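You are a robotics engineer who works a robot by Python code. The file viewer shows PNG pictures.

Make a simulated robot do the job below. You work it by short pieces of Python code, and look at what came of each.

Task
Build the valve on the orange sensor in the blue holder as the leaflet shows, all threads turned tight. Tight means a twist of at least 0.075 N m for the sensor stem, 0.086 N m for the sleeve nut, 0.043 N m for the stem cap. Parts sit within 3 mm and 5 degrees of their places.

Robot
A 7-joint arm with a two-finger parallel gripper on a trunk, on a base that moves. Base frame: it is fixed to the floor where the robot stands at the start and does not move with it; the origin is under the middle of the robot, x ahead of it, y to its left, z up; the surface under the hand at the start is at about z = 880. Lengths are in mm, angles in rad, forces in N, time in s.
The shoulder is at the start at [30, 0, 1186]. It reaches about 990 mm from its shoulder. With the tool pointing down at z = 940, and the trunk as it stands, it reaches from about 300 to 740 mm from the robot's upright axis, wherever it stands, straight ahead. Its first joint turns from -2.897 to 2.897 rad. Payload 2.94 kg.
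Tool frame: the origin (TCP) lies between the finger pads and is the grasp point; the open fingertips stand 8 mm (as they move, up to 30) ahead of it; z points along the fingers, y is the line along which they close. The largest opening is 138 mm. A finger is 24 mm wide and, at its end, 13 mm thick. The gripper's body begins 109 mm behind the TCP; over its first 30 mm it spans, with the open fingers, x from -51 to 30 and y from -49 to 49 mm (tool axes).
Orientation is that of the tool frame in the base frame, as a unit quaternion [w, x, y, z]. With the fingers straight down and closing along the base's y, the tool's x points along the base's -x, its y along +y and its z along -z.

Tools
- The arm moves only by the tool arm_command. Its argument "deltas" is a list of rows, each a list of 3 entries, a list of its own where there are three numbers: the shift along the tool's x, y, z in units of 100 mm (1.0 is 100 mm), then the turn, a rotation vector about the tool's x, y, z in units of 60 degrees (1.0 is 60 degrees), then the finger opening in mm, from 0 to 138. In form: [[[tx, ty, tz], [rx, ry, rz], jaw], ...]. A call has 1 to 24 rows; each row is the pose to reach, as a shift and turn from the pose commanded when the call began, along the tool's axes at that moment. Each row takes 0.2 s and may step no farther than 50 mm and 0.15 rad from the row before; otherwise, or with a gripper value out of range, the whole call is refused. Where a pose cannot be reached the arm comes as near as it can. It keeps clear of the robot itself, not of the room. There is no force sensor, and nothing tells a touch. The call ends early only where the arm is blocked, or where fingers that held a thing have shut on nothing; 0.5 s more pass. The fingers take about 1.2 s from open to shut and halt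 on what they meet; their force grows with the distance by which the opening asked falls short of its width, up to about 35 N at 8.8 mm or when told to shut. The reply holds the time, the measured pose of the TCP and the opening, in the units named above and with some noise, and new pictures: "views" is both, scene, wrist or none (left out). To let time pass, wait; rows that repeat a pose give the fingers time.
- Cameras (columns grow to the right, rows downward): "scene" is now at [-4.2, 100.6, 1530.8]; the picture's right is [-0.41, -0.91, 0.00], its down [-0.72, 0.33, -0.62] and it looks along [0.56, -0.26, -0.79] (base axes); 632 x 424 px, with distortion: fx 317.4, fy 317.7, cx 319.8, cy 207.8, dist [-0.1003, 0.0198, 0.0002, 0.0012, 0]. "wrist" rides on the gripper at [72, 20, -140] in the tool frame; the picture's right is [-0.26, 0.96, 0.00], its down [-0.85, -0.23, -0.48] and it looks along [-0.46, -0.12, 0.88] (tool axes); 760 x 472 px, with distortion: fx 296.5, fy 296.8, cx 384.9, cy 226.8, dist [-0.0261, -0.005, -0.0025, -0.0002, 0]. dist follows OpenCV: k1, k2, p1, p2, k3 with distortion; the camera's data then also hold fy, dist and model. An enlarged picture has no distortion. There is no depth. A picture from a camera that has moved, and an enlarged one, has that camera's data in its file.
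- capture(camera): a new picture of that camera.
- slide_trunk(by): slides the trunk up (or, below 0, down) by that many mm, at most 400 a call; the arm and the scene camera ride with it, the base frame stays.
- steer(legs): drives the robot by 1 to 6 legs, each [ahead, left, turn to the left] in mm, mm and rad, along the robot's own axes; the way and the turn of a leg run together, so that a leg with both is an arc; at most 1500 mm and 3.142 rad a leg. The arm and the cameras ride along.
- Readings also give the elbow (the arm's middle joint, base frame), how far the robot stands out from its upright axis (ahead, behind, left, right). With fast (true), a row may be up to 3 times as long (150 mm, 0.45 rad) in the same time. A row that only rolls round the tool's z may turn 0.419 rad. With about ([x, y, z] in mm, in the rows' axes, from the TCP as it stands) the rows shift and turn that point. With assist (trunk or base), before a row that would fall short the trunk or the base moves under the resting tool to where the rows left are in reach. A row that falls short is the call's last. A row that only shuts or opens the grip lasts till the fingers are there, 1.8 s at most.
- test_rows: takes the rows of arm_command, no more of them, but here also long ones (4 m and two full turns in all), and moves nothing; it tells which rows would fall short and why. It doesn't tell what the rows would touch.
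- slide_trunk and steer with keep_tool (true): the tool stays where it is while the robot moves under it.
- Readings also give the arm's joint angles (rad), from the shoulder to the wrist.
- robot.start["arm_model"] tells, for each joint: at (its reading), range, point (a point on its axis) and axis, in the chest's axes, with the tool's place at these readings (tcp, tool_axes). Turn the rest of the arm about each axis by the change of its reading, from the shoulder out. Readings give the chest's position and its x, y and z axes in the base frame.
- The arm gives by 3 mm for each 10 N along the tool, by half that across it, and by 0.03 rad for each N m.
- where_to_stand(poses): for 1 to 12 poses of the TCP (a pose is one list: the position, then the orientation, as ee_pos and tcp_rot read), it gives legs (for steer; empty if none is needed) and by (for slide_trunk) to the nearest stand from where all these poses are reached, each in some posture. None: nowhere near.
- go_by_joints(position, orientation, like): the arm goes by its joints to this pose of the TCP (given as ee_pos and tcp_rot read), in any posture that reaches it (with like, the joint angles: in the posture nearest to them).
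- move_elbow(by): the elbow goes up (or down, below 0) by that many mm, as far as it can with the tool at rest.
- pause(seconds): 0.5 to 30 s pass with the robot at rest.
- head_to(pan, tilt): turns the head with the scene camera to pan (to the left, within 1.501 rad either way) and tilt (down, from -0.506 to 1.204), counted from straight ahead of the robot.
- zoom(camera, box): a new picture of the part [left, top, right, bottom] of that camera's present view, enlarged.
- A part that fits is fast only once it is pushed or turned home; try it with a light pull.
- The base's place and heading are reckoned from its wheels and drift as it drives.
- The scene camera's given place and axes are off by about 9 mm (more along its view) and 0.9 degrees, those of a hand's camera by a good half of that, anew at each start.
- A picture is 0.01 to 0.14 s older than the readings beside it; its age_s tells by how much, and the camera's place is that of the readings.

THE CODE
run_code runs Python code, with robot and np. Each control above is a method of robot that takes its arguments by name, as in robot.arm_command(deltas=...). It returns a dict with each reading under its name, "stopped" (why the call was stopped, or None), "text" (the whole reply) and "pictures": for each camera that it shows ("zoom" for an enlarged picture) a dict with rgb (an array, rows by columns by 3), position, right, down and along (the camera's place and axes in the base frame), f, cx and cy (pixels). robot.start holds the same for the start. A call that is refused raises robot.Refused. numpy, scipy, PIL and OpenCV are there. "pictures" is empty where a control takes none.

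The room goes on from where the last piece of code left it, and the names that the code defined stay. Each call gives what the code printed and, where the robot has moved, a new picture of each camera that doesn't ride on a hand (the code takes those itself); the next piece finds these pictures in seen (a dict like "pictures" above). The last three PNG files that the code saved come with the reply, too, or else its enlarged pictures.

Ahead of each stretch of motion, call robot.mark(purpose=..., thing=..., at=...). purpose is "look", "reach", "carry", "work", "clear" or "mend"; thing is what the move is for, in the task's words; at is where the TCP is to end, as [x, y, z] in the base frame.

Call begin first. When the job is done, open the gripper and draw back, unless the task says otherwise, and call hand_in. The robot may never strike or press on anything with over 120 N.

Request:
begin()

```text
The code runs in /workdir/runs/start0.
time_s: 0.0
ee_pos: [326.3, -282.8, 1221.5]
tcp_rot: [0.0, 0.001, 1.0, 0.0]
opening: 138.2
joint angles: [1.23, 0.087, 0.501, 1.73, -0.044, 1.335, -0.721]
elbow: [66.8, -52.5, 1543.0]
trunk travel left (down, up): [-406.0, 47.0]
robot x, y, heading: [0.5, 3.4, 0.002]
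stands out: [378.0, 283.0, 283.0, 376.0]
chest position: [-0.1, 0.8, 1183.9]
chest axes: [[1.0, 0.0, 0.0], [0.0, 1.0, 0.0], [0.0, 0.0, 1.0]]
head pan, tilt: [-0.426, 0.904]
at 0 s; pictures: scene
```

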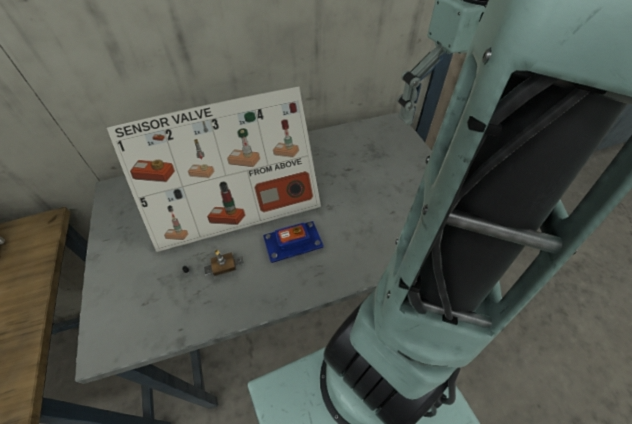

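```python
from PIL import Image
import cv2, json
print({k:(v if k!='pictures' else None) for k,v in robot.start.items()})
def save(p,name):
    Image.fromarray(p['rgb']).save(name)
z1=robot.zoom(camera='scene',box=[100,80,330,255])
print(z1['text'])
print({k:v for k,v in z1['pictures']['zoom'].items() if k!='rgb'}, z1['pictures']['zoom']['rgb'].shape)
save(z1['pictures']['zoom'],'z1.png')
z2=robot.zoom(camera='scene',box=[170,230,260,295])
save(z2['pictures']['zoom'],'z2.png')
z3=robot.zoom(camera='scene',box=[250,205,340,275])
save(z3['pictures']['zoom'],'z3.png')
```

```text
{'stopped': None, 'text': 'time_s: 0.0\nee_pos: [326.3, -282.8, 1221.5]\ntcp_rot: [0.0, 0.001, 1.0, 0.0]\nopening: 138.2\njoint angles: [1.23, 0.087, 0.501, 1.73, -0.044, 1.335, -0.721]\nelbow: [66.8, -52.5, 1543.0]\ntrunk travel left (down, up): [-406.0, 47.0]\nrobot x, y, heading: [0.5, 3.4, 0.002]\nstands out: [378.0, 283.0, 283.0, 376.0]\nchest position: [-0.1, 0.8, 1183.9]\nchest axes: [[1.0, 0.0, 0.0], [0.0, 1.0, 0.0], [0.0, 0.0, 1.0]]\nhead pan, tilt: [-0.426, 0.904]', 'time_s': 0.0, 'ee_pos': [326.3, -282.8, 1221.5], 'tcp_rot': [0.0, 0.001, 1.0, 0.0], 'opening': 138.2, 'joint angles': [1.23, 0.087, 0.501, 1.73, -0.044, 1.335, -0.721], 'elbow': [66.8, -52.5, 1543.0], 'trunk travel left (down, up)': [-406.0, 47.0], 'robot x, y, heading': [0.5, 3.4, 0.002], 'stands out': [378.0, 283.0, 283.0, 376.0], 'chest position': [-0.1, 0.8, 1183.9], 'chest axes': [[1.0, 0.0, 0.0], [0.0, 1.0, 0.0], [0.0, 0.0, 1.0]], 'head pan, tilt': [-0.426, 0.904], 'pictures': None, 'arm_model': {'at': [1.23028, 0.08727, 0.50091, 1.73049, -0.04311, 1.33465, -0.72065], 'range': [[-2.86234, 2.86234], [-1.46608, 2.05949], [-2.56563, 2.56563], [0.03491, 2.56563], [-2.86234, 2.86234], [-2.00713, 2.00713], [-3.00197, 3.00197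]], 'point': [[30.0, 0.0, -140.0], [30.0, 0.0, 0.0], [33.2, -8.9, 107.6], [66.0, -52.3, 356.0], [152.8, -130.5, 363.0], [326.6, -283.3, 307.4], [326.7, -283.3, 237.4]], 'axis': [[0.0, 0.0, -1.0], [0.9426, 0.334, 0.0], [0.0291, -0.0822, 0.9962], [0.667, 0.7439, 0.0419], [0.7304, -0.6417, -0.2339], [0.66, 0.7513, 0.0001], [0.0002, -0.0001, -1.0]], 'slides': [False, False, False, False, False, False, False], 'tcp': [326.7, -283.3, 35.4], 'tool_axes': [[-1.0, 0.0002, -0.0002], [0.0002, 1.0, -0.0001], [0.0002, -0.0001, -1.0]]}}
2.26 times; it has an f, cx and cy of its own
{'position': array([  -4.2,  100.6, 1530.8]), 'right': array([-0.4138, -0.9104,  0.    ]), 'down': array([-0.7156,  0.3252, -0.6182]), 'along': array([ 0.5628, -0.2558, -0.786 ]), 'f': 717.7, 'cx': 570.5, 'cy': 308.9, 'age_s': 0.034} (421, 632, 3)
at 0 s; pictures: z1.png, z2.png, z3.png
```

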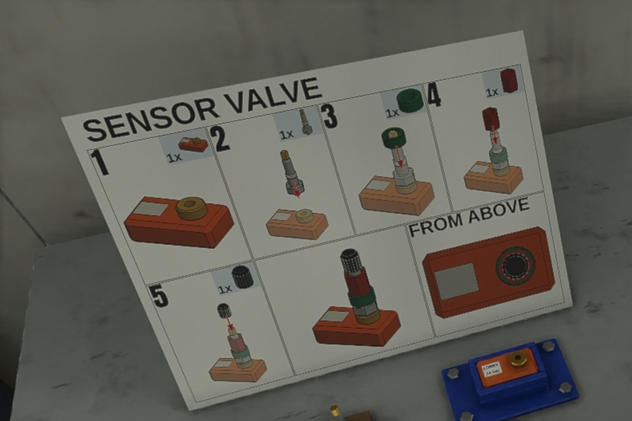

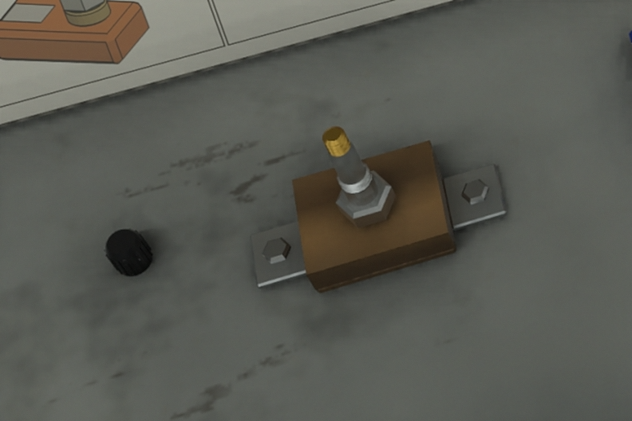

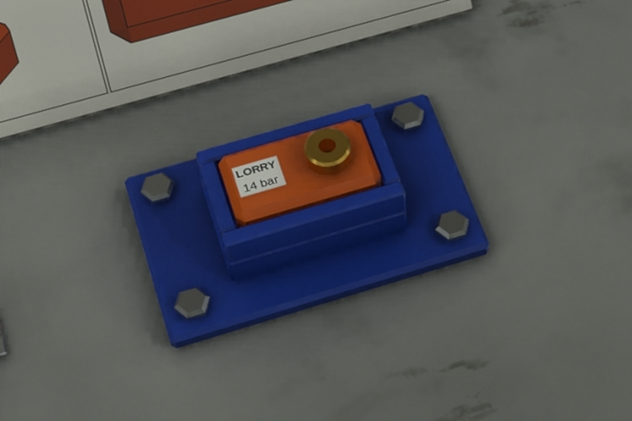

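```python
z1=robot.zoom(camera='scene',box=[160,105,270,185]); save(z1['pictures']['zoom'],'z1.png')
z2=robot.zoom(camera='scene',box=[190,155,325,240]); save(z2['pictures']['zoom'],'z2.png')
w=robot.capture(camera='wrist'); save(w['pictures']['wrist'],'w.png')
print({k:v for k,v in w['pictures']['wrist'].items() if k!='rgb'})
```

```text
{'position': array([ 254.1, -263.5, 1360.6]), 'right': array([ 0.2636,  0.9646, -0.0013]), 'down': array([ 0.8486, -0.2313,  0.4757]), 'along': array([ 0.4585, -0.1266, -0.8796]), 'f': 296.5, 'cx': 384.9, 'cy': 226.8, 'fy': 296.8, 'dist': array([-0.0261, -0.005 , -0.0025, -0.0002,  0.    ]), 'model': 'radial', 'age_s': 0.053}
at 0 s; pictures: z1.png, z2.png, w.png
```

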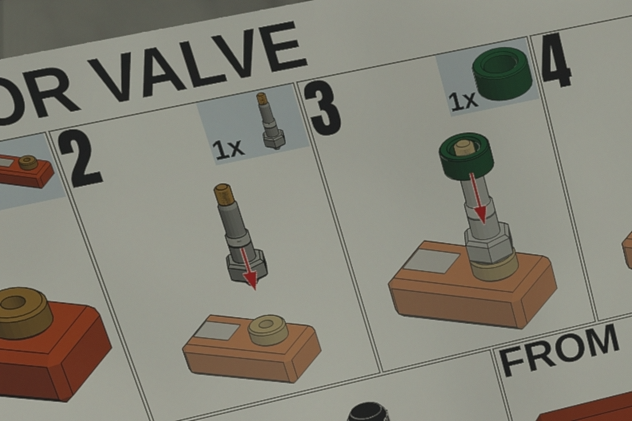

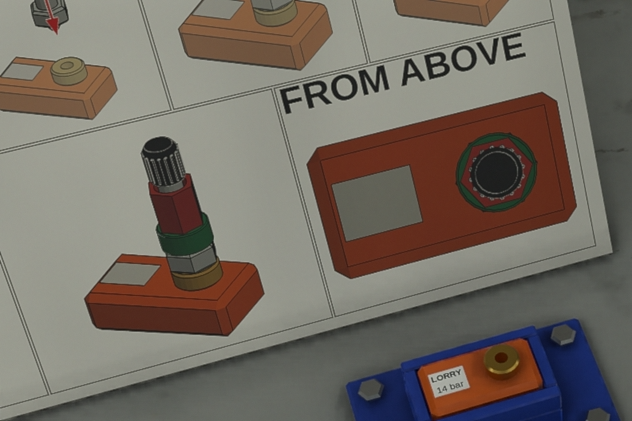

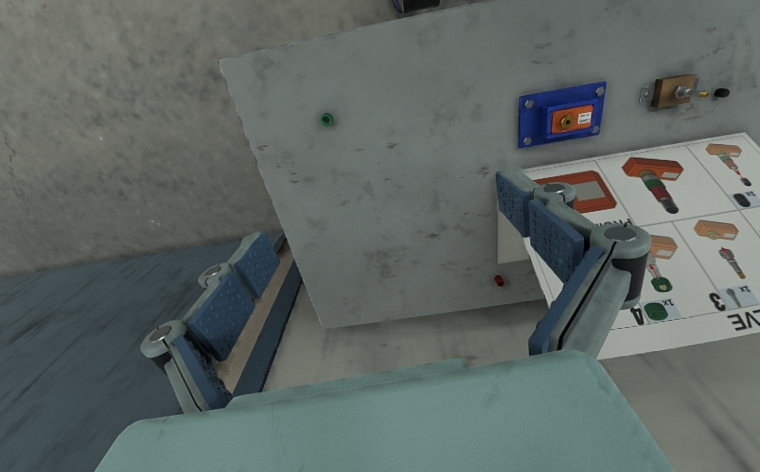

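```python
from scipy.spatial.transform import Rotation as Rot
def ray(p,u,v):
    fx=p['f']; fy=p.get('fy',fx)
    if 'dist' in p and p['dist'] is not None:
        K=np.array([[fx,0,p['cx']],[0,fy,p['cy']],[0,0,1.]])
        x,y=cv2.undistortPoints(np.array([[[u,v]]],float),K,np.array(p['dist'],float))[0,0]
    else:
        x,y=(u-p['cx'])/fx,(v-p['cy'])/fy
    d=x*np.array(p['right'])+y*np.array(p['down'])+np.array(p['along'])
    return np.array(p['position'],float),d/np.linalg.norm(d)
def onz(p,u,v,z):
    o,d=ray(p,u,v); return o+d*(z-o[2])/d[2]
def proj(p,X):
    X=np.atleast_2d(X).astype(float)-np.array(p['position'])
    x=X@np.array(p['right']);y=X@np.array(p['down']);z=X@np.array(p['along'])
    x=x/z;y=y/z
    if 'dist' in p and p['dist'] is not None:
        k1,k2,p1,p2,k3=p['dist']; r2=x*x+y*y; s=1+k1*r2+k2*r2**2+k3*r2**3
        x,y=x*s+2*p1*x*y+p2*(r2+2*x*x), y*s+p1*(r2+2*y*y)+2*p2*x*y
    return np.stack([p['f']*x+p['cx'],p.get('fy',p['f'])*y+p['cy']],1)
def tri(obs):
    A=np.zeros((3,3));b=np.zeros(3);R=[]
    for p,u,v in obs:
        o,d=ray(p,u,v);M=np.eye(3)-np.outer(d,d);A+=M;b+=M@o;R.append((o,M))
    X=np.linalg.solve(A,b)
    return X,[float(np.linalg.norm(M@(X-o))) for o,M in R]
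np.set_printoptions(precision=2,suppress=True)
def Z(cam,box,name=None):
    p=robot.zoom(camera=cam,box=[int(round(b)) for b in box])['pictures']['zoom']
    if name: save(p,name)
    return p
W0=w['pictures']['wrist']; S0=robot.start['pictures']['scene']
S0_stem=z2=Z('scene',[170,230,260,295]); S0_sens=z3['pictures']['zoom']
W0_sens=Z('wrist',[505,70,625,155],'a.png')
W0_stem=Z('wrist',[625,55,745,130],'b.png')
W0_red=Z('wrist',[440,230,570,320],'c.png')
print(onz(W0,327,120,885),onz(W0,498,281,885),onz(W0,566,122,905),onz(S0,296,231,905))
```

```text
[ 299.85 -368.54  885.  ] [ 683.76 -142.88  885.  ] [392.58 -23.57 905.  ] [403.53 -22.62 905.  ]
at 0 s; pictures: a.png, b.png, c.png
```

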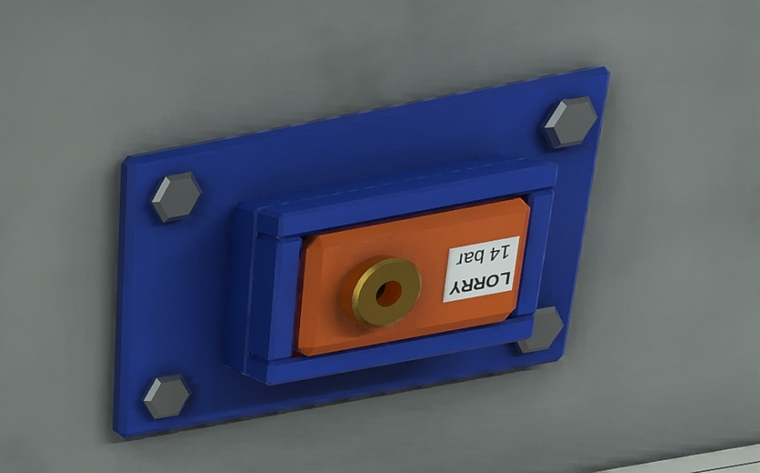

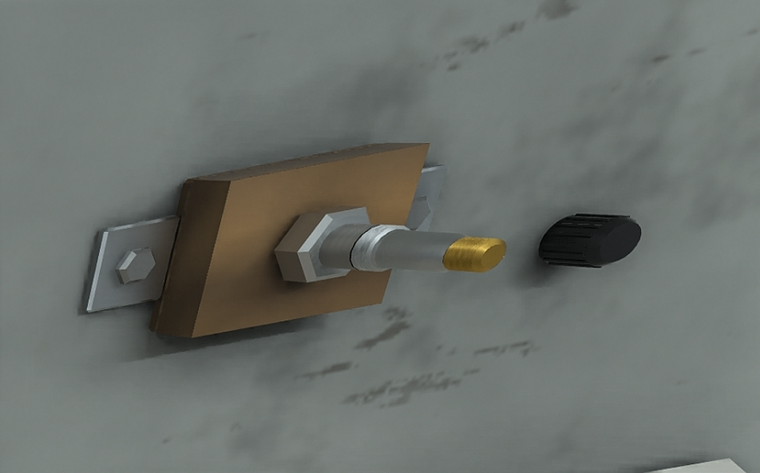

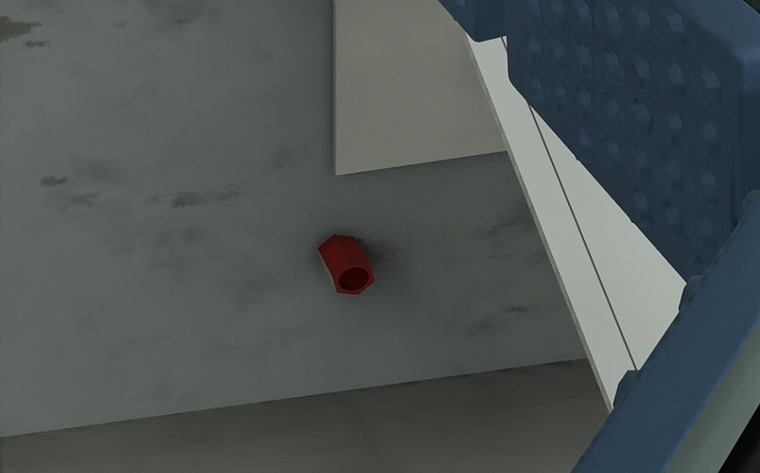

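```python
W0_green=Z('wrist',[290,95,370,145],'a.png')
pairs={'hole':((S0_sens,327,145.5),(W0_sens,388,293)),
'boltFR':((S0_sens,453,223),(W0_sens,180,195)),
'boltBR':((S0_sens,408,114),(W0_sens,169,396)),
'boltFL':((S0_sens,192,302),(W0_sens,575,121)),
'cornFR':((S0_sens,488,248),(W0_sens,126,157)),
'cornBR':((S0_sens,427,95),(W0_sens,120,435)),
'cornFL':((S0_sens,174,344),(W0_sens,609,68)),
'stemtop':((S0_stem,334,134),(W0_stem,494,255)),
'captop':((S0_stem,126,247),(W0_stem,620,240)),
'blockFR':((S0_stem,454,232),(W0_stem,230,181)),
'blockBR':((S0_stem,431,142),(W0_stem,193,337)),
'blockFL':((S0_stem,307,273),(W0_stem,429,143)),
'blockBL':((S0_stem,292,180),(W0_stem,382,303)),
'bboltR':((S0_stem,475,190),(W0_stem,139,264)),
}
for k,(a,b) in pairs.items(): print(k,*tri([a,b]))
print('leaflet bottom L',*tri([(S0,155,250),(W0,745,132)]))
print('leaflet bottom R',onz(S0,321,208,880))
print('leaflet top R',*tri([(S0,301,87),(W0,568,361)]))
for nm,uv in dict(FR=(221,60),BR=(323,328),B2=(540,302)).items(): print(nm,onz(W0,*uv,880))
for nm,uv in dict(FL=(77,380),BL=(96,180),BR=(400,114),F=(370,287)).items(): print(nm,onz(S0,*uv,880))
Z('wrist',[480,130,760,380],'b.png')
```

```text
hole [394.27 -24.43 917.07] [4.68846807319755, 4.688468073197295]
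boltFR [361.59 -63.4  883.07] [4.343011286627471, 4.343011286627275]
boltBR [418.16 -68.18 882.17] [4.5576891835675175, 4.557689183567505]
boltFL [371.54  43.46 881.02] [4.580862347666201, 4.580862347666176]
cornFR [349.64 -73.84 874.35] [4.809565779857658, 4.8095657798578495]
cornBR [427.95 -80.86 876.36] [4.335824799399098, 4.335824799399193]
cornFL [361.21  55.48 874.33] [4.228058840719481, 4.228058840719614]
stemtop [400.46 159.5  934.92] [5.054409845156106, 5.054409845156067]
captop [422.6  244.21 881.43] [4.372098156637401, 4.372098156637281]
blockFR [377.54 134.53 884.78] [4.440893836385976, 4.440893836386032]
blockBR [418.   132.69 883.66] [4.568356331287474, 4.568356331287309]
blockFL [382.89 186.16 883.71] [5.424580788535562, 5.4245807885356525]
blockBL [423.04 183.22 883.26] [5.146285953674791, 5.146285953674691]
bboltR [396.99 123.19 873.82] [5.208727138479707, 5.208727138479751]
leaflet bottom L [503.28 305.22 874.32] [8.281237273692104, 8.28123727369184]
leaflet bottom R [ 459.89 -113.77  880.  ]
leaflet top R [ 611.21 -133.02 1135.01] [5.06039754086657, 5.060397540866233]
FR [ 181.94 -487.77  880.  ]
BR [ 720.35 -537.78  880.  ]
B2 [771.57 -57.9  880.  ]
FL [270.05 495.74 880.  ]
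BL [832.45 450.55 880.  ]
BR [ 722.92 -534.79  880.  ]
F [ 214.94 -120.04  880.  ]
at 0 s; pictures: a.png, b.png
```

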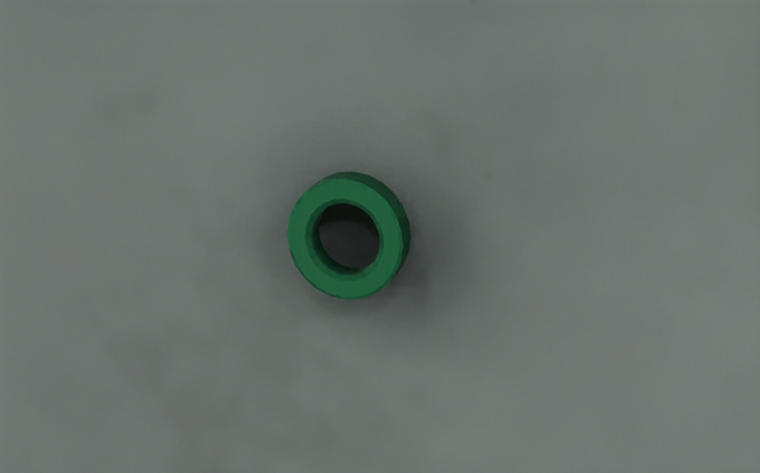

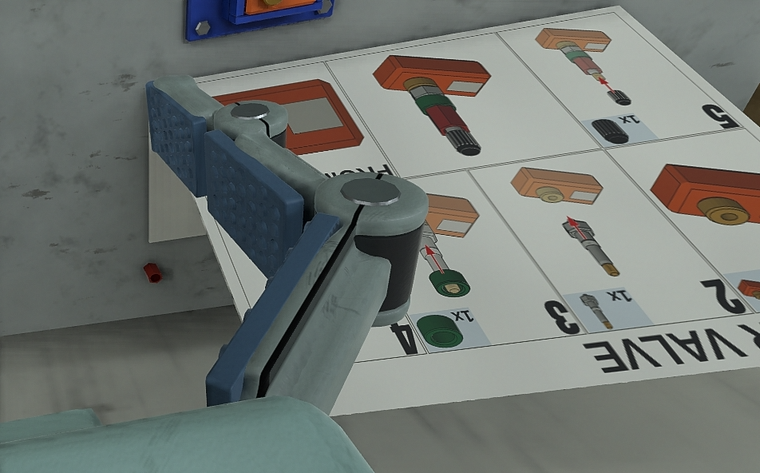

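```python
rs=[robot.capture(camera='wrist') for i in range(6)]
print(rs[0].keys()); print(rs[0]['text'])
np.set_printoptions(precision=4,suppress=True)
for r in rs:
    p=r['pictures']['wrist']; print(p['position'],p['right'],p['along'])
Z('scene',[168,120,222,184],'a.png');Z('scene',[258,98,310,162],'b.png');Z('scene',[145,185,205,245],'c.png')
print(robot.test_rows(deltas=[[[-0.74,4.42,2.2],[0,0,0],40]]))
```

```text
dict_keys(['stopped', 'text', 'taken', 'pictures'])
taken
[ 254.1 -263.5 1360.6] [ 0.2636  0.9646 -0.0013] [ 0.4585 -0.1266 -0.8796]
[ 254.1 -263.5 1360.6] [ 0.2636  0.9646 -0.0013] [ 0.4585 -0.1266 -0.8796]
[ 254.1 -263.5 1360.6] [ 0.2636  0.9646 -0.0013] [ 0.4585 -0.1266 -0.8796]
[ 254.1 -263.5 1360.6] [ 0.2636  0.9646 -0.0013] [ 0.4585 -0.1266 -0.8796]
[ 254.1 -263.5 1360.6] [ 0.2636  0.9646 -0.0013] [ 0.4585 -0.1266 -0.8796]
[ 254.1 -263.5 1360.6] [ 0.2636  0.9646 -0.0013] [ 0.4585 -0.1266 -0.8796]
{'stopped': None, 'text': 'every row is in reach', 'every row is in reach': '', 'pictures': {}}
at 0 s; pictures: scene, a.png, b.png, c.png
```

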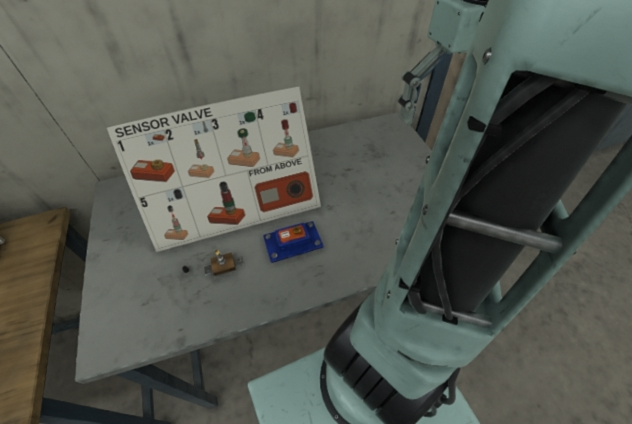

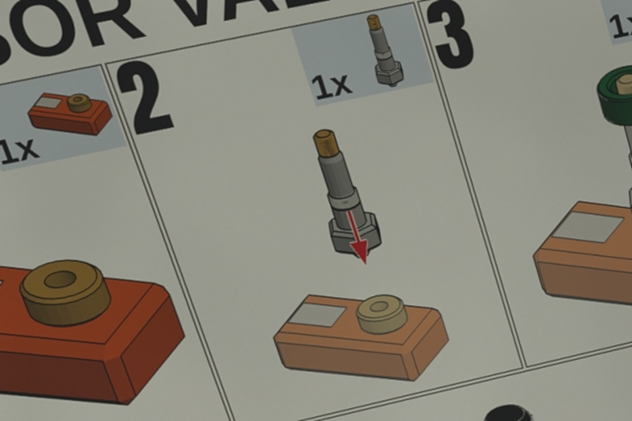

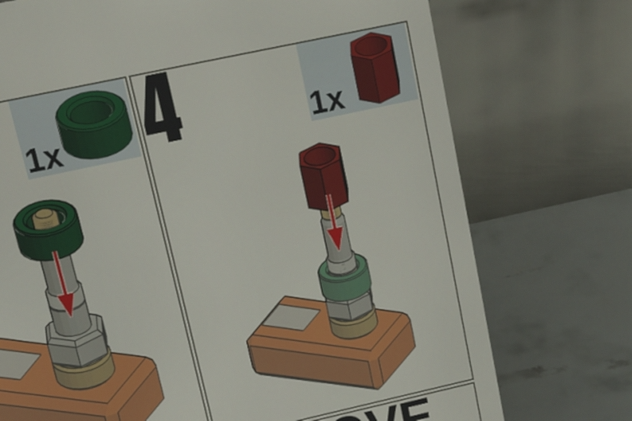

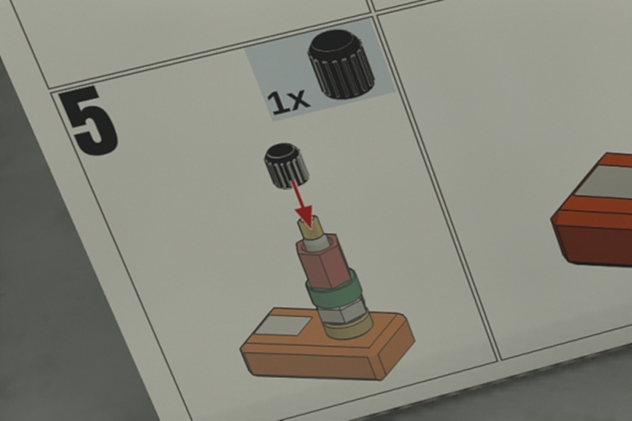

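```python
np.set_printoptions(precision=2,suppress=True)
R0=np.diag([-1.,1,-1])
def Ry(psi): return Rot.from_euler('z',psi,degrees=True).as_matrix()@R0
def q2R(q): return Rot.from_quat([q[1],q[2],q[3],q[0]]).as_matrix()
class St: pass
C=St(); C.P=np.array([326.7,-283.3,1221.4]); C.R=R0.copy(); C.jaw=138.; C.log=[]
def yaw_of(R): 
    M=R@R0; return np.degrees(np.arctan2(M[1,0]-M[0,1],M[0,0]+M[1,1]))
def report(r):
    R=q2R(r['tcp_rot'])
    print('t',r['time_s'],'stopped',r['stopped'],'pos',r['ee_pos'],'cmd',C.P,'yaw %.2f (cmd %.2f)'%(yaw_of(R),yaw_of(C.R)),'zaxis(deg)',np.degrees(R[:2,2]),'open',r['opening'],'q',r['joint angles'],'elbow',r['elbow'],'trunk',r.get('trunk travel left (down, up)'))
def rows_of(poses):
    return [[(C.R.T@(np.array(P)-C.P)/100).tolist(),(Rot.from_matrix(C.R.T@R).as_rotvec()/np.radians(60)).tolist(),float(j)] for P,R,j in poses]
def send(poses,**kw):
    r=robot.arm_command(deltas=rows_of(poses),**kw)
    C.P=np.array(poses[-1][0],float);C.R=poses[-1][1].copy();C.jaw=poses[-1][2];C.last=r
    C.log.append((C.P.copy(),C.R.copy(),C.jaw,{k:v for k,v in r.items() if k!='pictures'}))
    report(r)
    if r['stopped']: print(r['text'])
    return r
def line(P,R,jaw=None,step=30,astep=0.10,nmin=2,frm=None):
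    P0,Ra,j0=frm if frm else (C.P,C.R,C.jaw)
    P=np.array(P,float); jaw=j0 if jaw is None else jaw
    rv=Rot.from_matrix(Ra.T@R).as_rotvec()
    n=max(nmin,int(np.ceil(np.linalg.norm(P-P0)/step)),int(np.ceil(np.linalg.norm(rv)/astep)))
    out=[]
    for i in range(1,n+1):
        t=i/n; s=0.4*t+0.6*(3*t*t-2*t**3)
        out.append((P0+(P-P0)*s,Ra@Rot.from_rotvec(rv*s).as_matrix(),j0+(jaw-j0)*t))
    return out
def go(P,psi,jaw=None,**kw):
    return send(line(P,Ry(psi) if np.isscalar(psi) else psi,jaw,**kw))
def cap(cam,name=None):
    p=robot.capture(camera=cam)['pictures'][cam]
    if name: save(p,name)
    return p
def ZA(cam,X,half,name=None,base=None):
    p=base or cap(cam); u,v=proj(p,X)[0]; H,Wd=p['rgb'].shape[:2]
    hv=half*H/Wd
    u=np.clip(u,half,Wd-half);v=np.clip(v,hv,H-hv)
    return Z(cam,[u-half,v-hv,u+half,v+hv],name)
robot.mark(purpose='reach',thing='sensor stem',at=[400,160,916])
r=go([365,-70,1075],25,70)
W1=cap('wrist','w.png'); W1_sens=ZA('wrist',[394,-15,895],90,'a.png'); W1_stem=ZA('wrist',[400,175,895],80,'b.png')
print(W1['position'])
```

```text
t 2.3 stopped None pos [365.3, -71.0, 1075.4] cmd [ 365.  -70. 1075.] yaw 25.07 (cmd 25.00) zaxis(deg) [-0.34 -0.07] open 70.1 q [0.899, 0.068, 0.717, 2.211, -0.061, 0.885, -0.579] elbow [78.1, -23.5, 1544.0] trunk [-406.0, 47.0]
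[ 292.4  -82.9 1214.4]
at 2 s; pictures: scene, w.png, a.png, b.png
```

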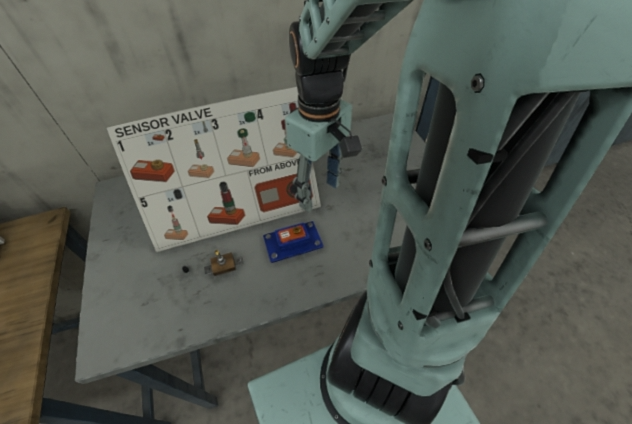

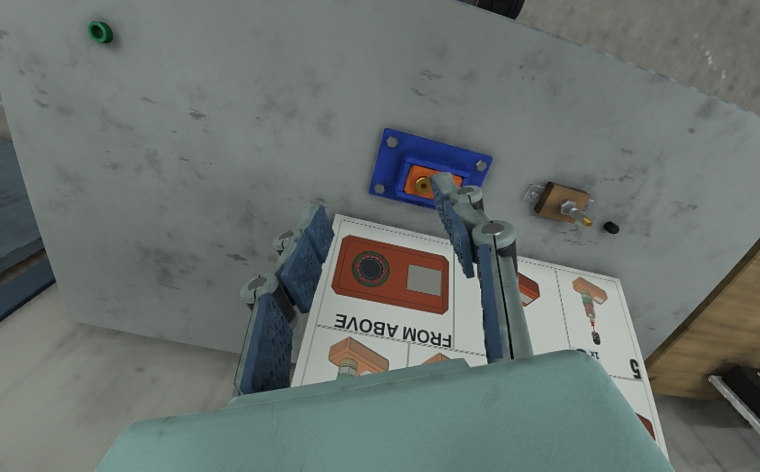

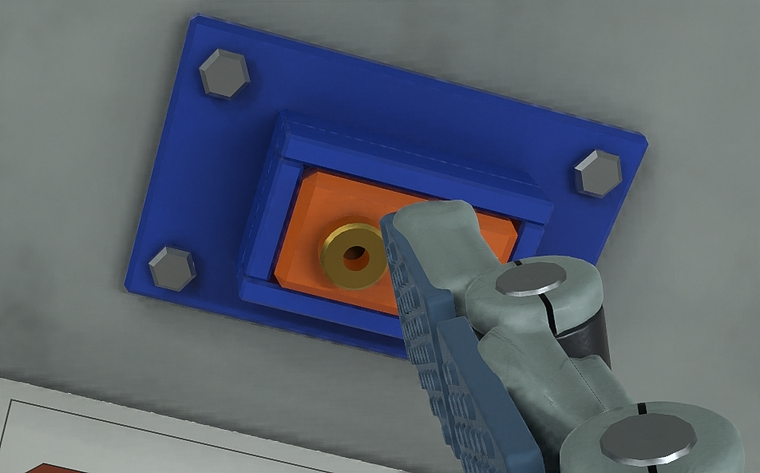

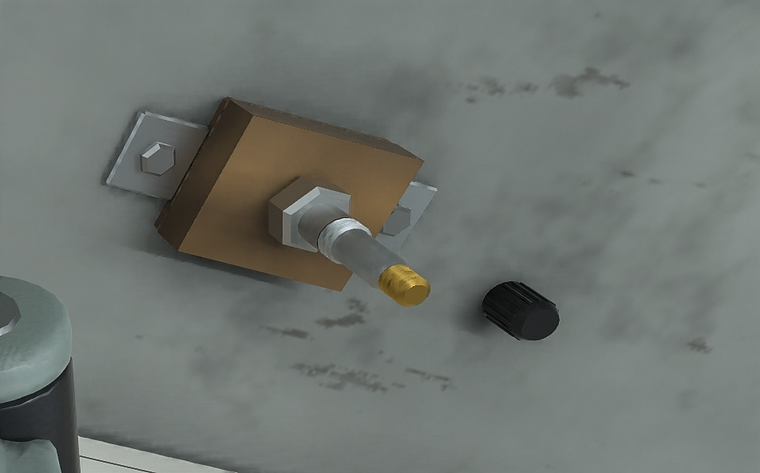

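```python
np.set_printoptions(precision=4,suppress=True)
def camR(p): return np.stack([p['right'],p['down'],p['along']],1)
for p,r_ in ((W0,robot.start),(W1,r),(W1_sens,r),(W1_stem,r)):
    R=q2R(r_['tcp_rot']); print(r_['tcp_rot'],R.T@(p['position']-np.array(r_['ee_pos'])),(R.T@camR(p)).T.ravel())
for i in range(3):
    p=cap('wrist'); print(p['position'],p['right'])
print(seen['scene']['position'],seen['scene']['right'],seen['scene']['along'])
np.set_printoptions(precision=2,suppress=True)
W1_green=ZA('wrist',[300,-368,880],45,'a.png')
W1_stem2=ZA('wrist',[400,160,905],50,'b.png')
print(tri([(W0_sens,388,293),(W1_sens,357,258.5)]))
print(tri([(W0_sens,180,195),(W1_sens,224.5,73)]))
print(tri([(W0_stem,494,255),(W1_stem,417,295)]))
print(tri([(W0_stem,230,181),(W1_stem,252,114)]))
print(r['text'])
```

```text
[0.0, 0.001, 1.0, 0.0] [  72.2385   19.1556 -139.1   ] [-0.2617  0.9651  0.0013 -0.8491 -0.2296 -0.4757 -0.4588 -0.1257  0.8796]
[-0.003, -0.217, 0.976, 0.0] [  71.8874   20.2915 -138.555 ] [-0.2632  0.9648 -0.0013 -0.8484 -0.2321 -0.4759 -0.4594 -0.1241  0.8796]
[-0.003, -0.217, 0.976, 0.0] [  71.8874   20.2915 -138.555 ] [-0.2632  0.9648 -0.0013 -0.8484 -0.2321 -0.4759 -0.4594 -0.1241  0.8796]
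[-0.003, -0.217, 0.976, 0.0] [  71.8874   20.2915 -138.555 ] [-0.2632  0.9648 -0.0013 -0.8484 -0.2321 -0.4759 -0.4594 -0.1241  0.8796]
[ 292.4  -82.9 1214.4] [-0.1704  0.9854  0.001 ]
[ 292.4  -82.9 1214.4] [-0.1704  0.9854  0.001 ]
[ 292.4  -82.9 1214.4] [-0.1704  0.9854  0.001 ]
[  -4.1  100.3 1530.8] [-0.4138 -0.9104 -0.0002] [ 0.5627 -0.2556 -0.7862]
(array([395.07, -21.25, 906.6 ]), [1.9405714118395527, 1.9405714118394588])
(array([361.5 , -61.63, 872.84]), [1.5643008415005293, 1.564300841500548])
(array([402.03, 169.88, 921.96]), [2.217244343140828, 2.2172443431407802])
(array([380.97, 151.16, 861.07]), [1.5050706907876932, 1.5050706907877591])
time_s: 2.3
ee_pos: [365.3, -71.0, 1075.4]
tcp_rot: [-0.003, -0.217, 0.976, 0.0]
opening: 70.1
joint angles: [0.899, 0.068, 0.717, 2.211, -0.061, 0.885, -0.579]
elbow: [78.1, -23.5, 1544.0]
joints allow a turn about the tool's z of: [3.491, -2.443]
trunk travel left (down, up): [-406.0, 47.0]
robot x, y, heading: [0.5, 3.4, 0.002]
stands out: [419.0, 283.0, 283.0, 283.0]
chest position: [-0.0, 0.5, 1183.9]
chest axes: [[1.0, 0.0, -0.0001], [0.0, 1.0, 0.0003], [0.0001, -0.0003, 1.0]]
head pan, tilt: [-0.426, 0.904]
at 2 s; pictures: a.png, b.png
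```

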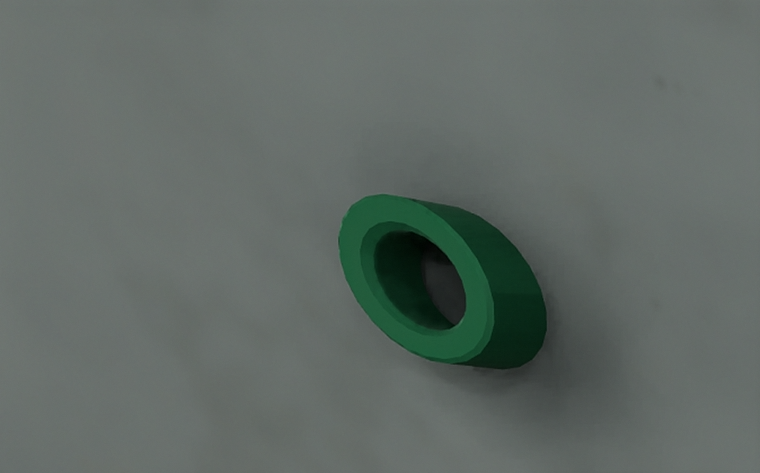

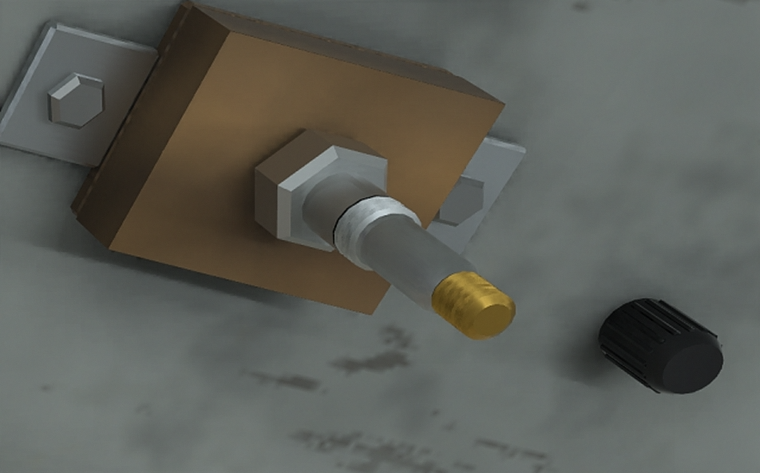

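```python
from scipy.optimize import least_squares
OBS={}
def add(name,cam,p,u,v,sig=1.0): OBS.setdefault(name,[]).append((cam,{k:v_ for k,v_ in p.items() if k!='rgb'},u,v,sig))
for k,(a,b) in pairs.items():
    s=3 if k=='captop' else 1.2
    add(k,'s',*a,s); add(k,'w',*b,s)
for k,uv in dict(hole=(357,258.5),boltFR=(224.5,73),boltBR=(173,270),boltFL=(602,173),cornFR=(195,14),cornBR=(126,290),cornFL=(648,135)).items(): add(k,'w',W1_sens,*uv,2 if 'corn' in k else 1)
for k,uv in dict(stemtop=(493,321),captop=(692,369),blockFR=(230,31),blockBR=(109,249),blockFL=(505,104),blockBL=(371,315),bboltR=(82,106)).items(): add(k,'w',W1_stem2,*uv,1.5)
add('green','w',W0_green,345,239); add('green','w',W1_green,413,277)
CAL={'w':np.zeros(6),'s':np.zeros(6)}
def corr(p,cam,c=None):
    c=CAL[cam] if c is None else c
    R=camR(p); U,_,Vt=np.linalg.svd(R); R=U@Vt
    q=dict(p); q['position']=np.array(p['position'])+R@c[:3]; R2=R@Rot.from_rotvec(np.radians(c[3:])).as_matrix()
    q['right'],q['down'],q['along']=R2.T
    return q
PTS={}
def bundle(verbose=True):
    names=[k for k in OBS if len(OBS[k])>1]
    X0=[tri([(corr(p,c),u,v) for c,p,u,v,s in OBS[k]])[0] for k in names]
    def res(x):
        cal={'w':x[:6],'s':x[6:12]}; out=[x[:6]/np.array([3,3,4,.35,.35,.35]),x[6:12]/np.array([5,5,8,.6,.6,.6])]
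        for i,k in enumerate(names):
            X=x[12+3*i:15+3*i]
            for c,p,u,v,s in OBS[k]: out.append((proj(corr(p,c,cal[c]),X)[0]-[u,v])/s)
        return np.concatenate(out)
    sol=least_squares(res,np.concatenate([CAL['w'],CAL['s']]+X0),loss='soft_l1',f_scale=2)
    x=sol.x; CAL['w']=x[:6];CAL['s']=x[6:12]
    sd=np.sqrt(np.diag(np.linalg.inv(sol.jac.T@sol.jac)))
    print('w',x[:6],sd[:6]);print('s',x[6:12],sd[6:12]); rr=res(x)[12:]; j=0
    for i,k in enumerate(names):
        PTS[k]=x[12+3*i:15+3*i]; n=2*len(OBS[k])
        if verbose: print(k,PTS[k],sd[12+3*i:15+3*i],np.round(rr[j:j+n],1))
        j+=n
bundle()
p=corr(W1_stem2,'w'); zb=np.mean([PTS[k][2] for k in PTS if 'block' in k])
for zz in (zb+7,):
    P=np.array([onz(p,u,v,zz) for u,v in [(277,238),(278,185),(332,145),(386,157)]]); print(P)
    d=np.diff(P,axis=0); print(np.degrees(np.arctan2(d[:,1],d[:,0])),np.linalg.norm(d,axis=1))
P=np.array([onz(p,u,v,zb) for u,v in [(255,221),(255,168),(308,128)]]); print(P)
d=np.diff(P,axis=0); print(np.degrees(np.arctan2(d[:,1],d[:,0])),np.linalg.norm(d,axis=1))
```

```text
w [ 1.47 -1.14 -1.45  0.15  0.43  0.48] [2.36 2.66 3.8  0.19 0.25 0.25]
s [ 1.9   3.41 -5.13 -0.32 -0.16  0.19] [4.   4.15 4.49 0.31 0.34 0.27]
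hole [391.03 -19.01 916.58] [3.17 2.7  4.56] [ 0.4  0.4  0.2  0.4  0.  -0.1]
boltFR [358.06 -57.84 882.23] [3.01 2.51 4.63] [ 0.3 -0.4 -0.5 -0.3  0.5  0.2]
boltBR [414.91 -62.59 881.05] [3.26 2.77 4.67] [ 0.   0.2  0.2  0.1 -0.2 -0. ]
boltFL [368.04  49.45 881.22] [3.07 2.78 4.79] [ 0.1  0.1 -0.3 -1.1 -0.1  1. ]
cornFR [346.08 -67.95 872.86] [2.97 2.46 4.66] [ 0.6  0.8  0.6  0.6 -0.3 -0.1]
cornBR [424.93 -75.18 875.04] [3.33 2.82 4.72] [-0.7 -0.2  0.1  0.2 -0.6 -1. ]
cornFL [357.79  61.59 874.75] [3.04 2.79 4.84] [-0.5 -0.8 -0.9 -1.6  0.3  1.7]
stemtop [397.74 165.26 936.12] [3.42 3.38 4.81] [ 0.4  0.4 -0.1  0.6  0.4 -0.1]
captop [420.81 250.73 884.21] [3.73 4.26 5.49] [-1.  -1.6  0.2  0.3 -0.1 -0.5]
blockFR [374.64 141.   885.97] [3.21 3.19 4.99] [-1.4 -1.1  0.2 -0.9 -0.8 -0.3]
blockBR [415.21 138.74 884.7 ] [3.43 3.32 5.04] [-0.5 -0.9 -0.7 -0.5  0.4 -0. ]
blockFL [379.68 192.53 884.98] [3.32 3.5  5.11] [ 1.   1.4  0.5 -0.2 -0.4  0.9]
blockBL [420.15 189.4  884.47] [3.55 3.61 5.17] [ 0.5  0.5 -0.3 -0.2  0.3  0.7]
bboltR [394.15 129.59 874.63] [3.29 3.19 5.04] [ 0.   0.3  0.9  1.  -0.4 -0.7]
green [ 299.29 -364.91  875.7 ] [3.4  2.29 4.68] [ 0.1  0.9  0.2 -0.7]
[[406.01 160.71 892.03]
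 [396.93 156.58 892.03]
 [388.82 162.15 892.03]
 [389.37 171.9  892.03]]
[-155.53  145.54   86.77] [9.98 9.84 9.76]
[[406.13 160.84 885.03]
 [396.95 156.53 885.03]
 [388.74 162.09 885.03]]
[-154.87  145.94] [10.14  9.91]
at 2 s; pictures: none, as the robot has not moved
```

```python
r=go([385,60,1025],90,45,astep=0.11)
W2=cap('wrist','w.png'); W2_sens=ZA('wrist',[390,-8,895],110,'a.png'); W2_stem=ZA('wrist',[400,175,895],65,'b.png')
```

```text
t 5.1 stopped None pos [385.7, 59.4, 1023.9] cmd [ 385.   60. 1025.] yaw 90.24 (cmd 90.00) zaxis(deg) [ 0. -0.] open 44.4 q [0.702, 0.304, 0.969, 2.222, -0.358, 0.777, -1.068] elbow [143.8, -62.6, 1521.0] trunk [-406.0, 47.0]
at 5 s; pictures: scene, w.png, a.png, b.png
```

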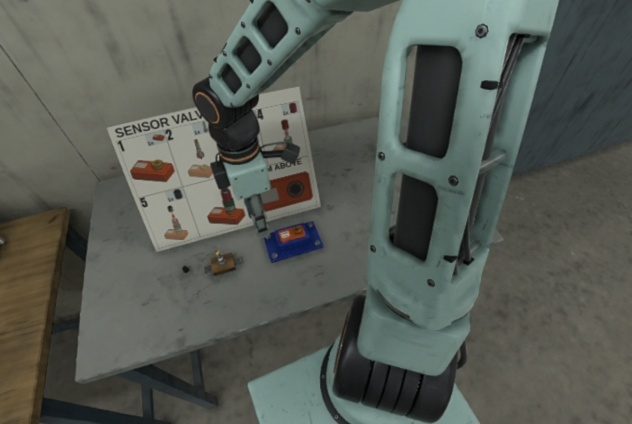

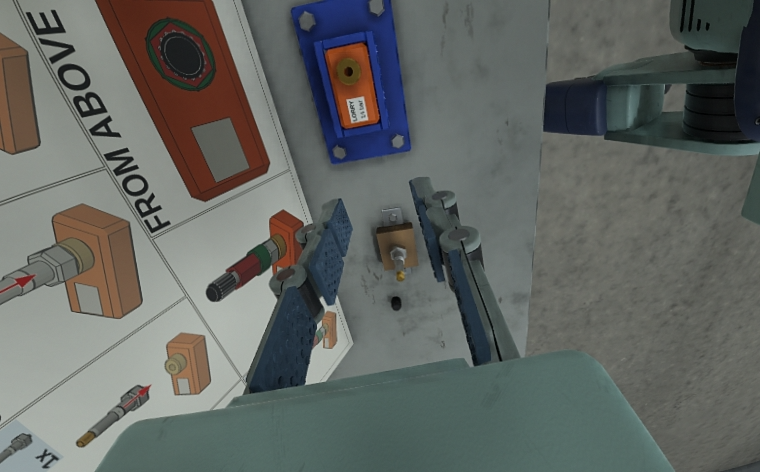

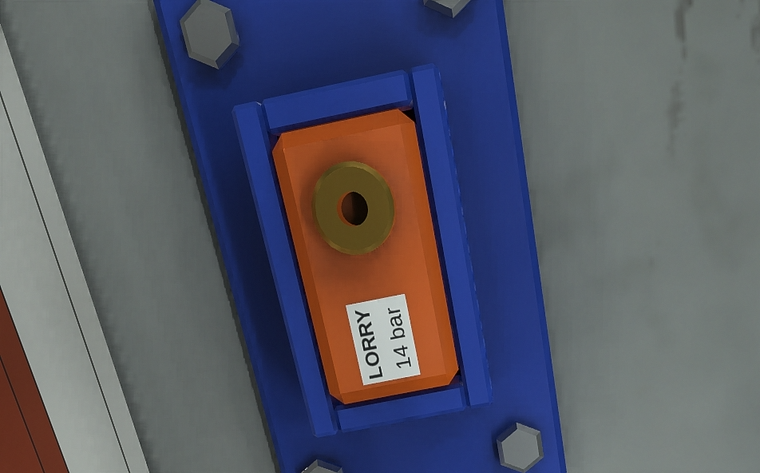

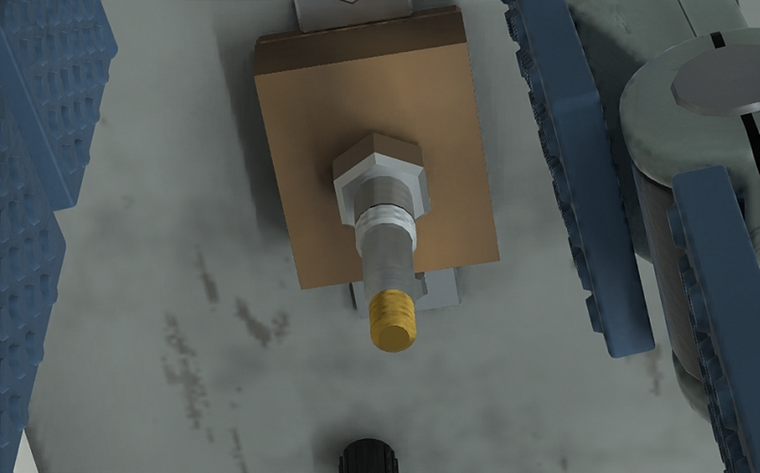

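```python
W2_all=Z('wrist',[215,0,495,174],'a.png'); W2_cap=ZA('wrist',PTS['captop'],45,'b.png'); W2_hole=ZA('wrist',PTS['hole'],45)
S2_f=ZA('scene',C.P+[0,0,-10],45,'c.png')
```

```text
at 5 s; pictures: a.png, b.png, c.png
```

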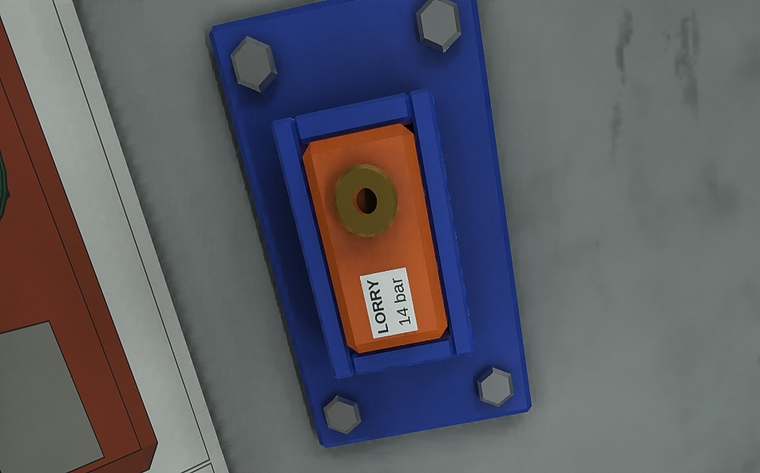

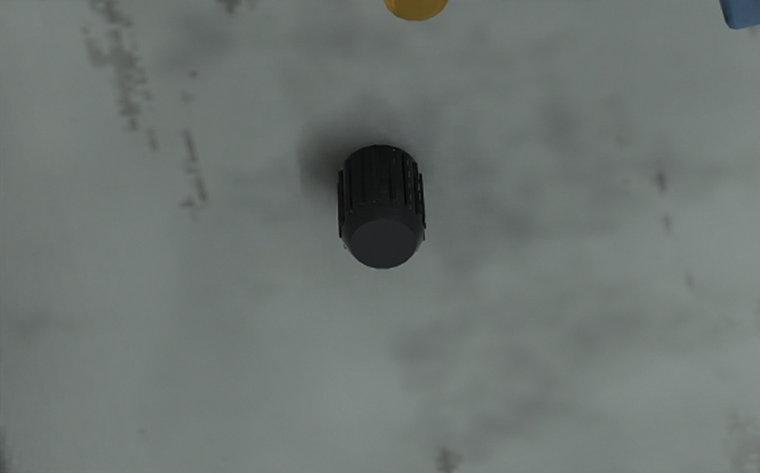

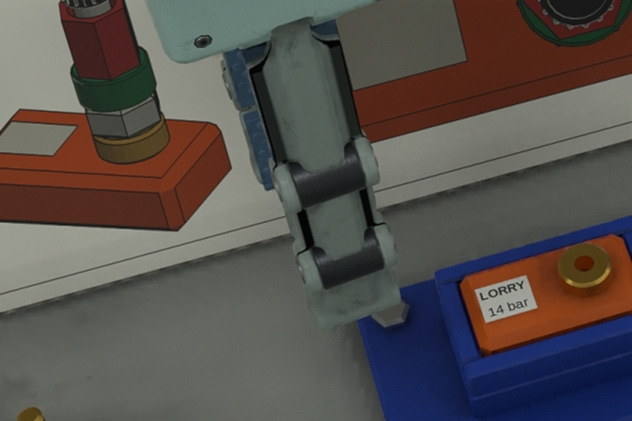

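```python
for k,uv in dict(boltFR=(438.5,22),boltBR=(252,63),boltFL=(496.5,387),cornBR=(212,27),cornFL=(531,410),boltBL=(341,415)).items(): add(k,'w',W2_all,*uv,2 if 'corn' in k else 1)
add('boltBL','s',S0_sens,157,186,1.2)
add('hole','w',W2_sens,352,208.5)
for k,uv in dict(stemtop=(393,338),blockFR=(467,42),blockBR=(254,76),blockFL=(499,260),blockBL=(301,289)).items(): add(k,'w',W2_stem,*uv,1.2)
add('captop','w',W2_cap,383,243,1.5)
# label corners: TL,TR,BR,BL as read
for k,a,b,c in [('labTL',(231,167),(513,292),(362,385)),('labTR',(276,156),(443,302),(346,304)),('labBR',(287,184),(450,249),(405,294)),('labBL',(241,197),(519,237),(420,375))]:
    add(k,'s',S0_sens,*a,1.2);add(k,'w',W0_sens,*b,1.2);add(k,'w',W2_sens,*c,1.2)
bundle()
```

```text
w [ 1.17 -3.72 -5.26  0.02  0.27  0.5 ] [0.42 1.99 3.65 0.11 0.1  0.07]
s [ 0.33  5.65 -3.8  -0.16  0.19  0.26] [3.35 4.18 3.79 0.3  0.26 0.13]
hole [387.47 -20.99 920.43] [0.3  0.29 4.23] [ 0.3  0.3 -0.1  0.7  0.3  0.1  0.4 -0.1]
boltFR [354.93 -59.54 885.72] [0.37 0.31 4.24] [ 0.  -0.2 -1.1  0.5  0.9  1.   1.6 -0.3]
boltBR [411.23 -64.6  885.44] [0.43 0.39 4.26] [-0.1 -0.3 -0.1  0.6 -0.5  0.3  1.3  0.2]
boltFL [364.6   46.73 885.66] [0.32 0.34 4.31] [ 0.4 -0.  -0.4 -0.9 -0.2  0.9  0.3  0.5]
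cornFR [342.69 -69.67 877.07] [0.46 0.42 4.27] [ 0.8  0.8  0.6  0.7 -0.2 -0.1]
cornBR [420.9  -77.08 879.58] [0.52 0.46 4.3 ] [-0.7 -0.5  0.  -0.1 -0.6 -1.2 -0.4  0.2]
cornFL [354.49  58.96 879.06] [0.4  0.43 4.34] [-0.6 -0.6 -0.7 -1.4  0.4  1.8 -0.2 -0.7]
stemtop [394.1  161.7  940.23] [0.47 0.64 4.35] [ 0.1  0.3  0.   0.7  0.5  0.1  0.1 -0.4]
captop [416.84 245.29 889.31] [0.73 1.4  4.64] [-0.7 -1.7  0.   0.3 -1.1 -1.1  0.3  1.3]
blockFR [371.34 137.86 890.22] [0.38 0.57 4.4 ] [-2.2 -0.7  0.7 -0.7 -0.2 -0.  -0.3 -1.5]
blockBR [411.32 134.99 889.52] [0.49 0.57 4.44] [-0.5 -1.2 -0.5 -0.7  0.2 -0.4 -0.3  0.2]
blockFL [376.18 188.34 889.71] [0.46 0.76 4.46] [ 1.1  1.4  0.7 -0.2 -0.4  0.6 -0.2  0. ]
blockBL [416.06 184.87 889.5 ] [0.59 0.79 4.5 ] [ 0.9  0.3 -0.3 -0.7  0.  -0.1 -0.7  0.8]
bboltR [390.56 126.08 879.32] [0.47 0.58 4.44] [-0.1  0.3  1.1  1.  -0.6 -0.9]
green [ 295.68 -365.16  880.08] [0.85 0.36 4.18] [ 0.2  1.   0.2 -0.8]
boltBL [421.48  41.5  884.53] [0.63 0.42 4.56] [-0.1  0.3  0.4  0.1]
labTL [398.09  15.37 914.03] [0.35 0.34 4.27] [ 0.2  0.   0.  -0.3 -0.3  0.1]
labTR [395.95  -2.64 913.43] [0.34 0.33 4.26] [ 0.5 -0.1 -0.1  0.   0.   0.3]
labBR [382.09  -1.26 913.49] [0.33 0.32 4.25] [-0.6  0.1  0.2 -0.3 -0.3 -0.4]
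labBL [384.04  16.84 913.09] [0.34 0.33 4.26] [-0.3  0.4  0.4 -0.3 -0.6 -0.5]
at 5 s; pictures: none, as the robot has not moved
```

```python
r=go([393.8,161.7,987],145.5,36,astep=0.11)
W3=cap('wrist','w.png'); W3_stem=ZA('wrist',[394,162,920],85,'a.png'); S3_f=ZA('scene',[394,162,935],50,'b.png'); W3_sens=ZA('wrist',[390,10,900],120)
```

```text
t 7.5 stopped None pos [394.0, 161.7, 987.5] cmd [393.8 161.7 987. ] yaw 145.45 (cmd 145.50) zaxis(deg) [-0.08  0.14] open 35.2 q [0.436, 0.578, 1.031, 2.126, -0.691, 0.824, -1.511] elbow [233.5, -64.9, 1478.9] trunk [-406.0, 47.0]
at 8 s; pictures: scene, w.png, a.png, b.png
```

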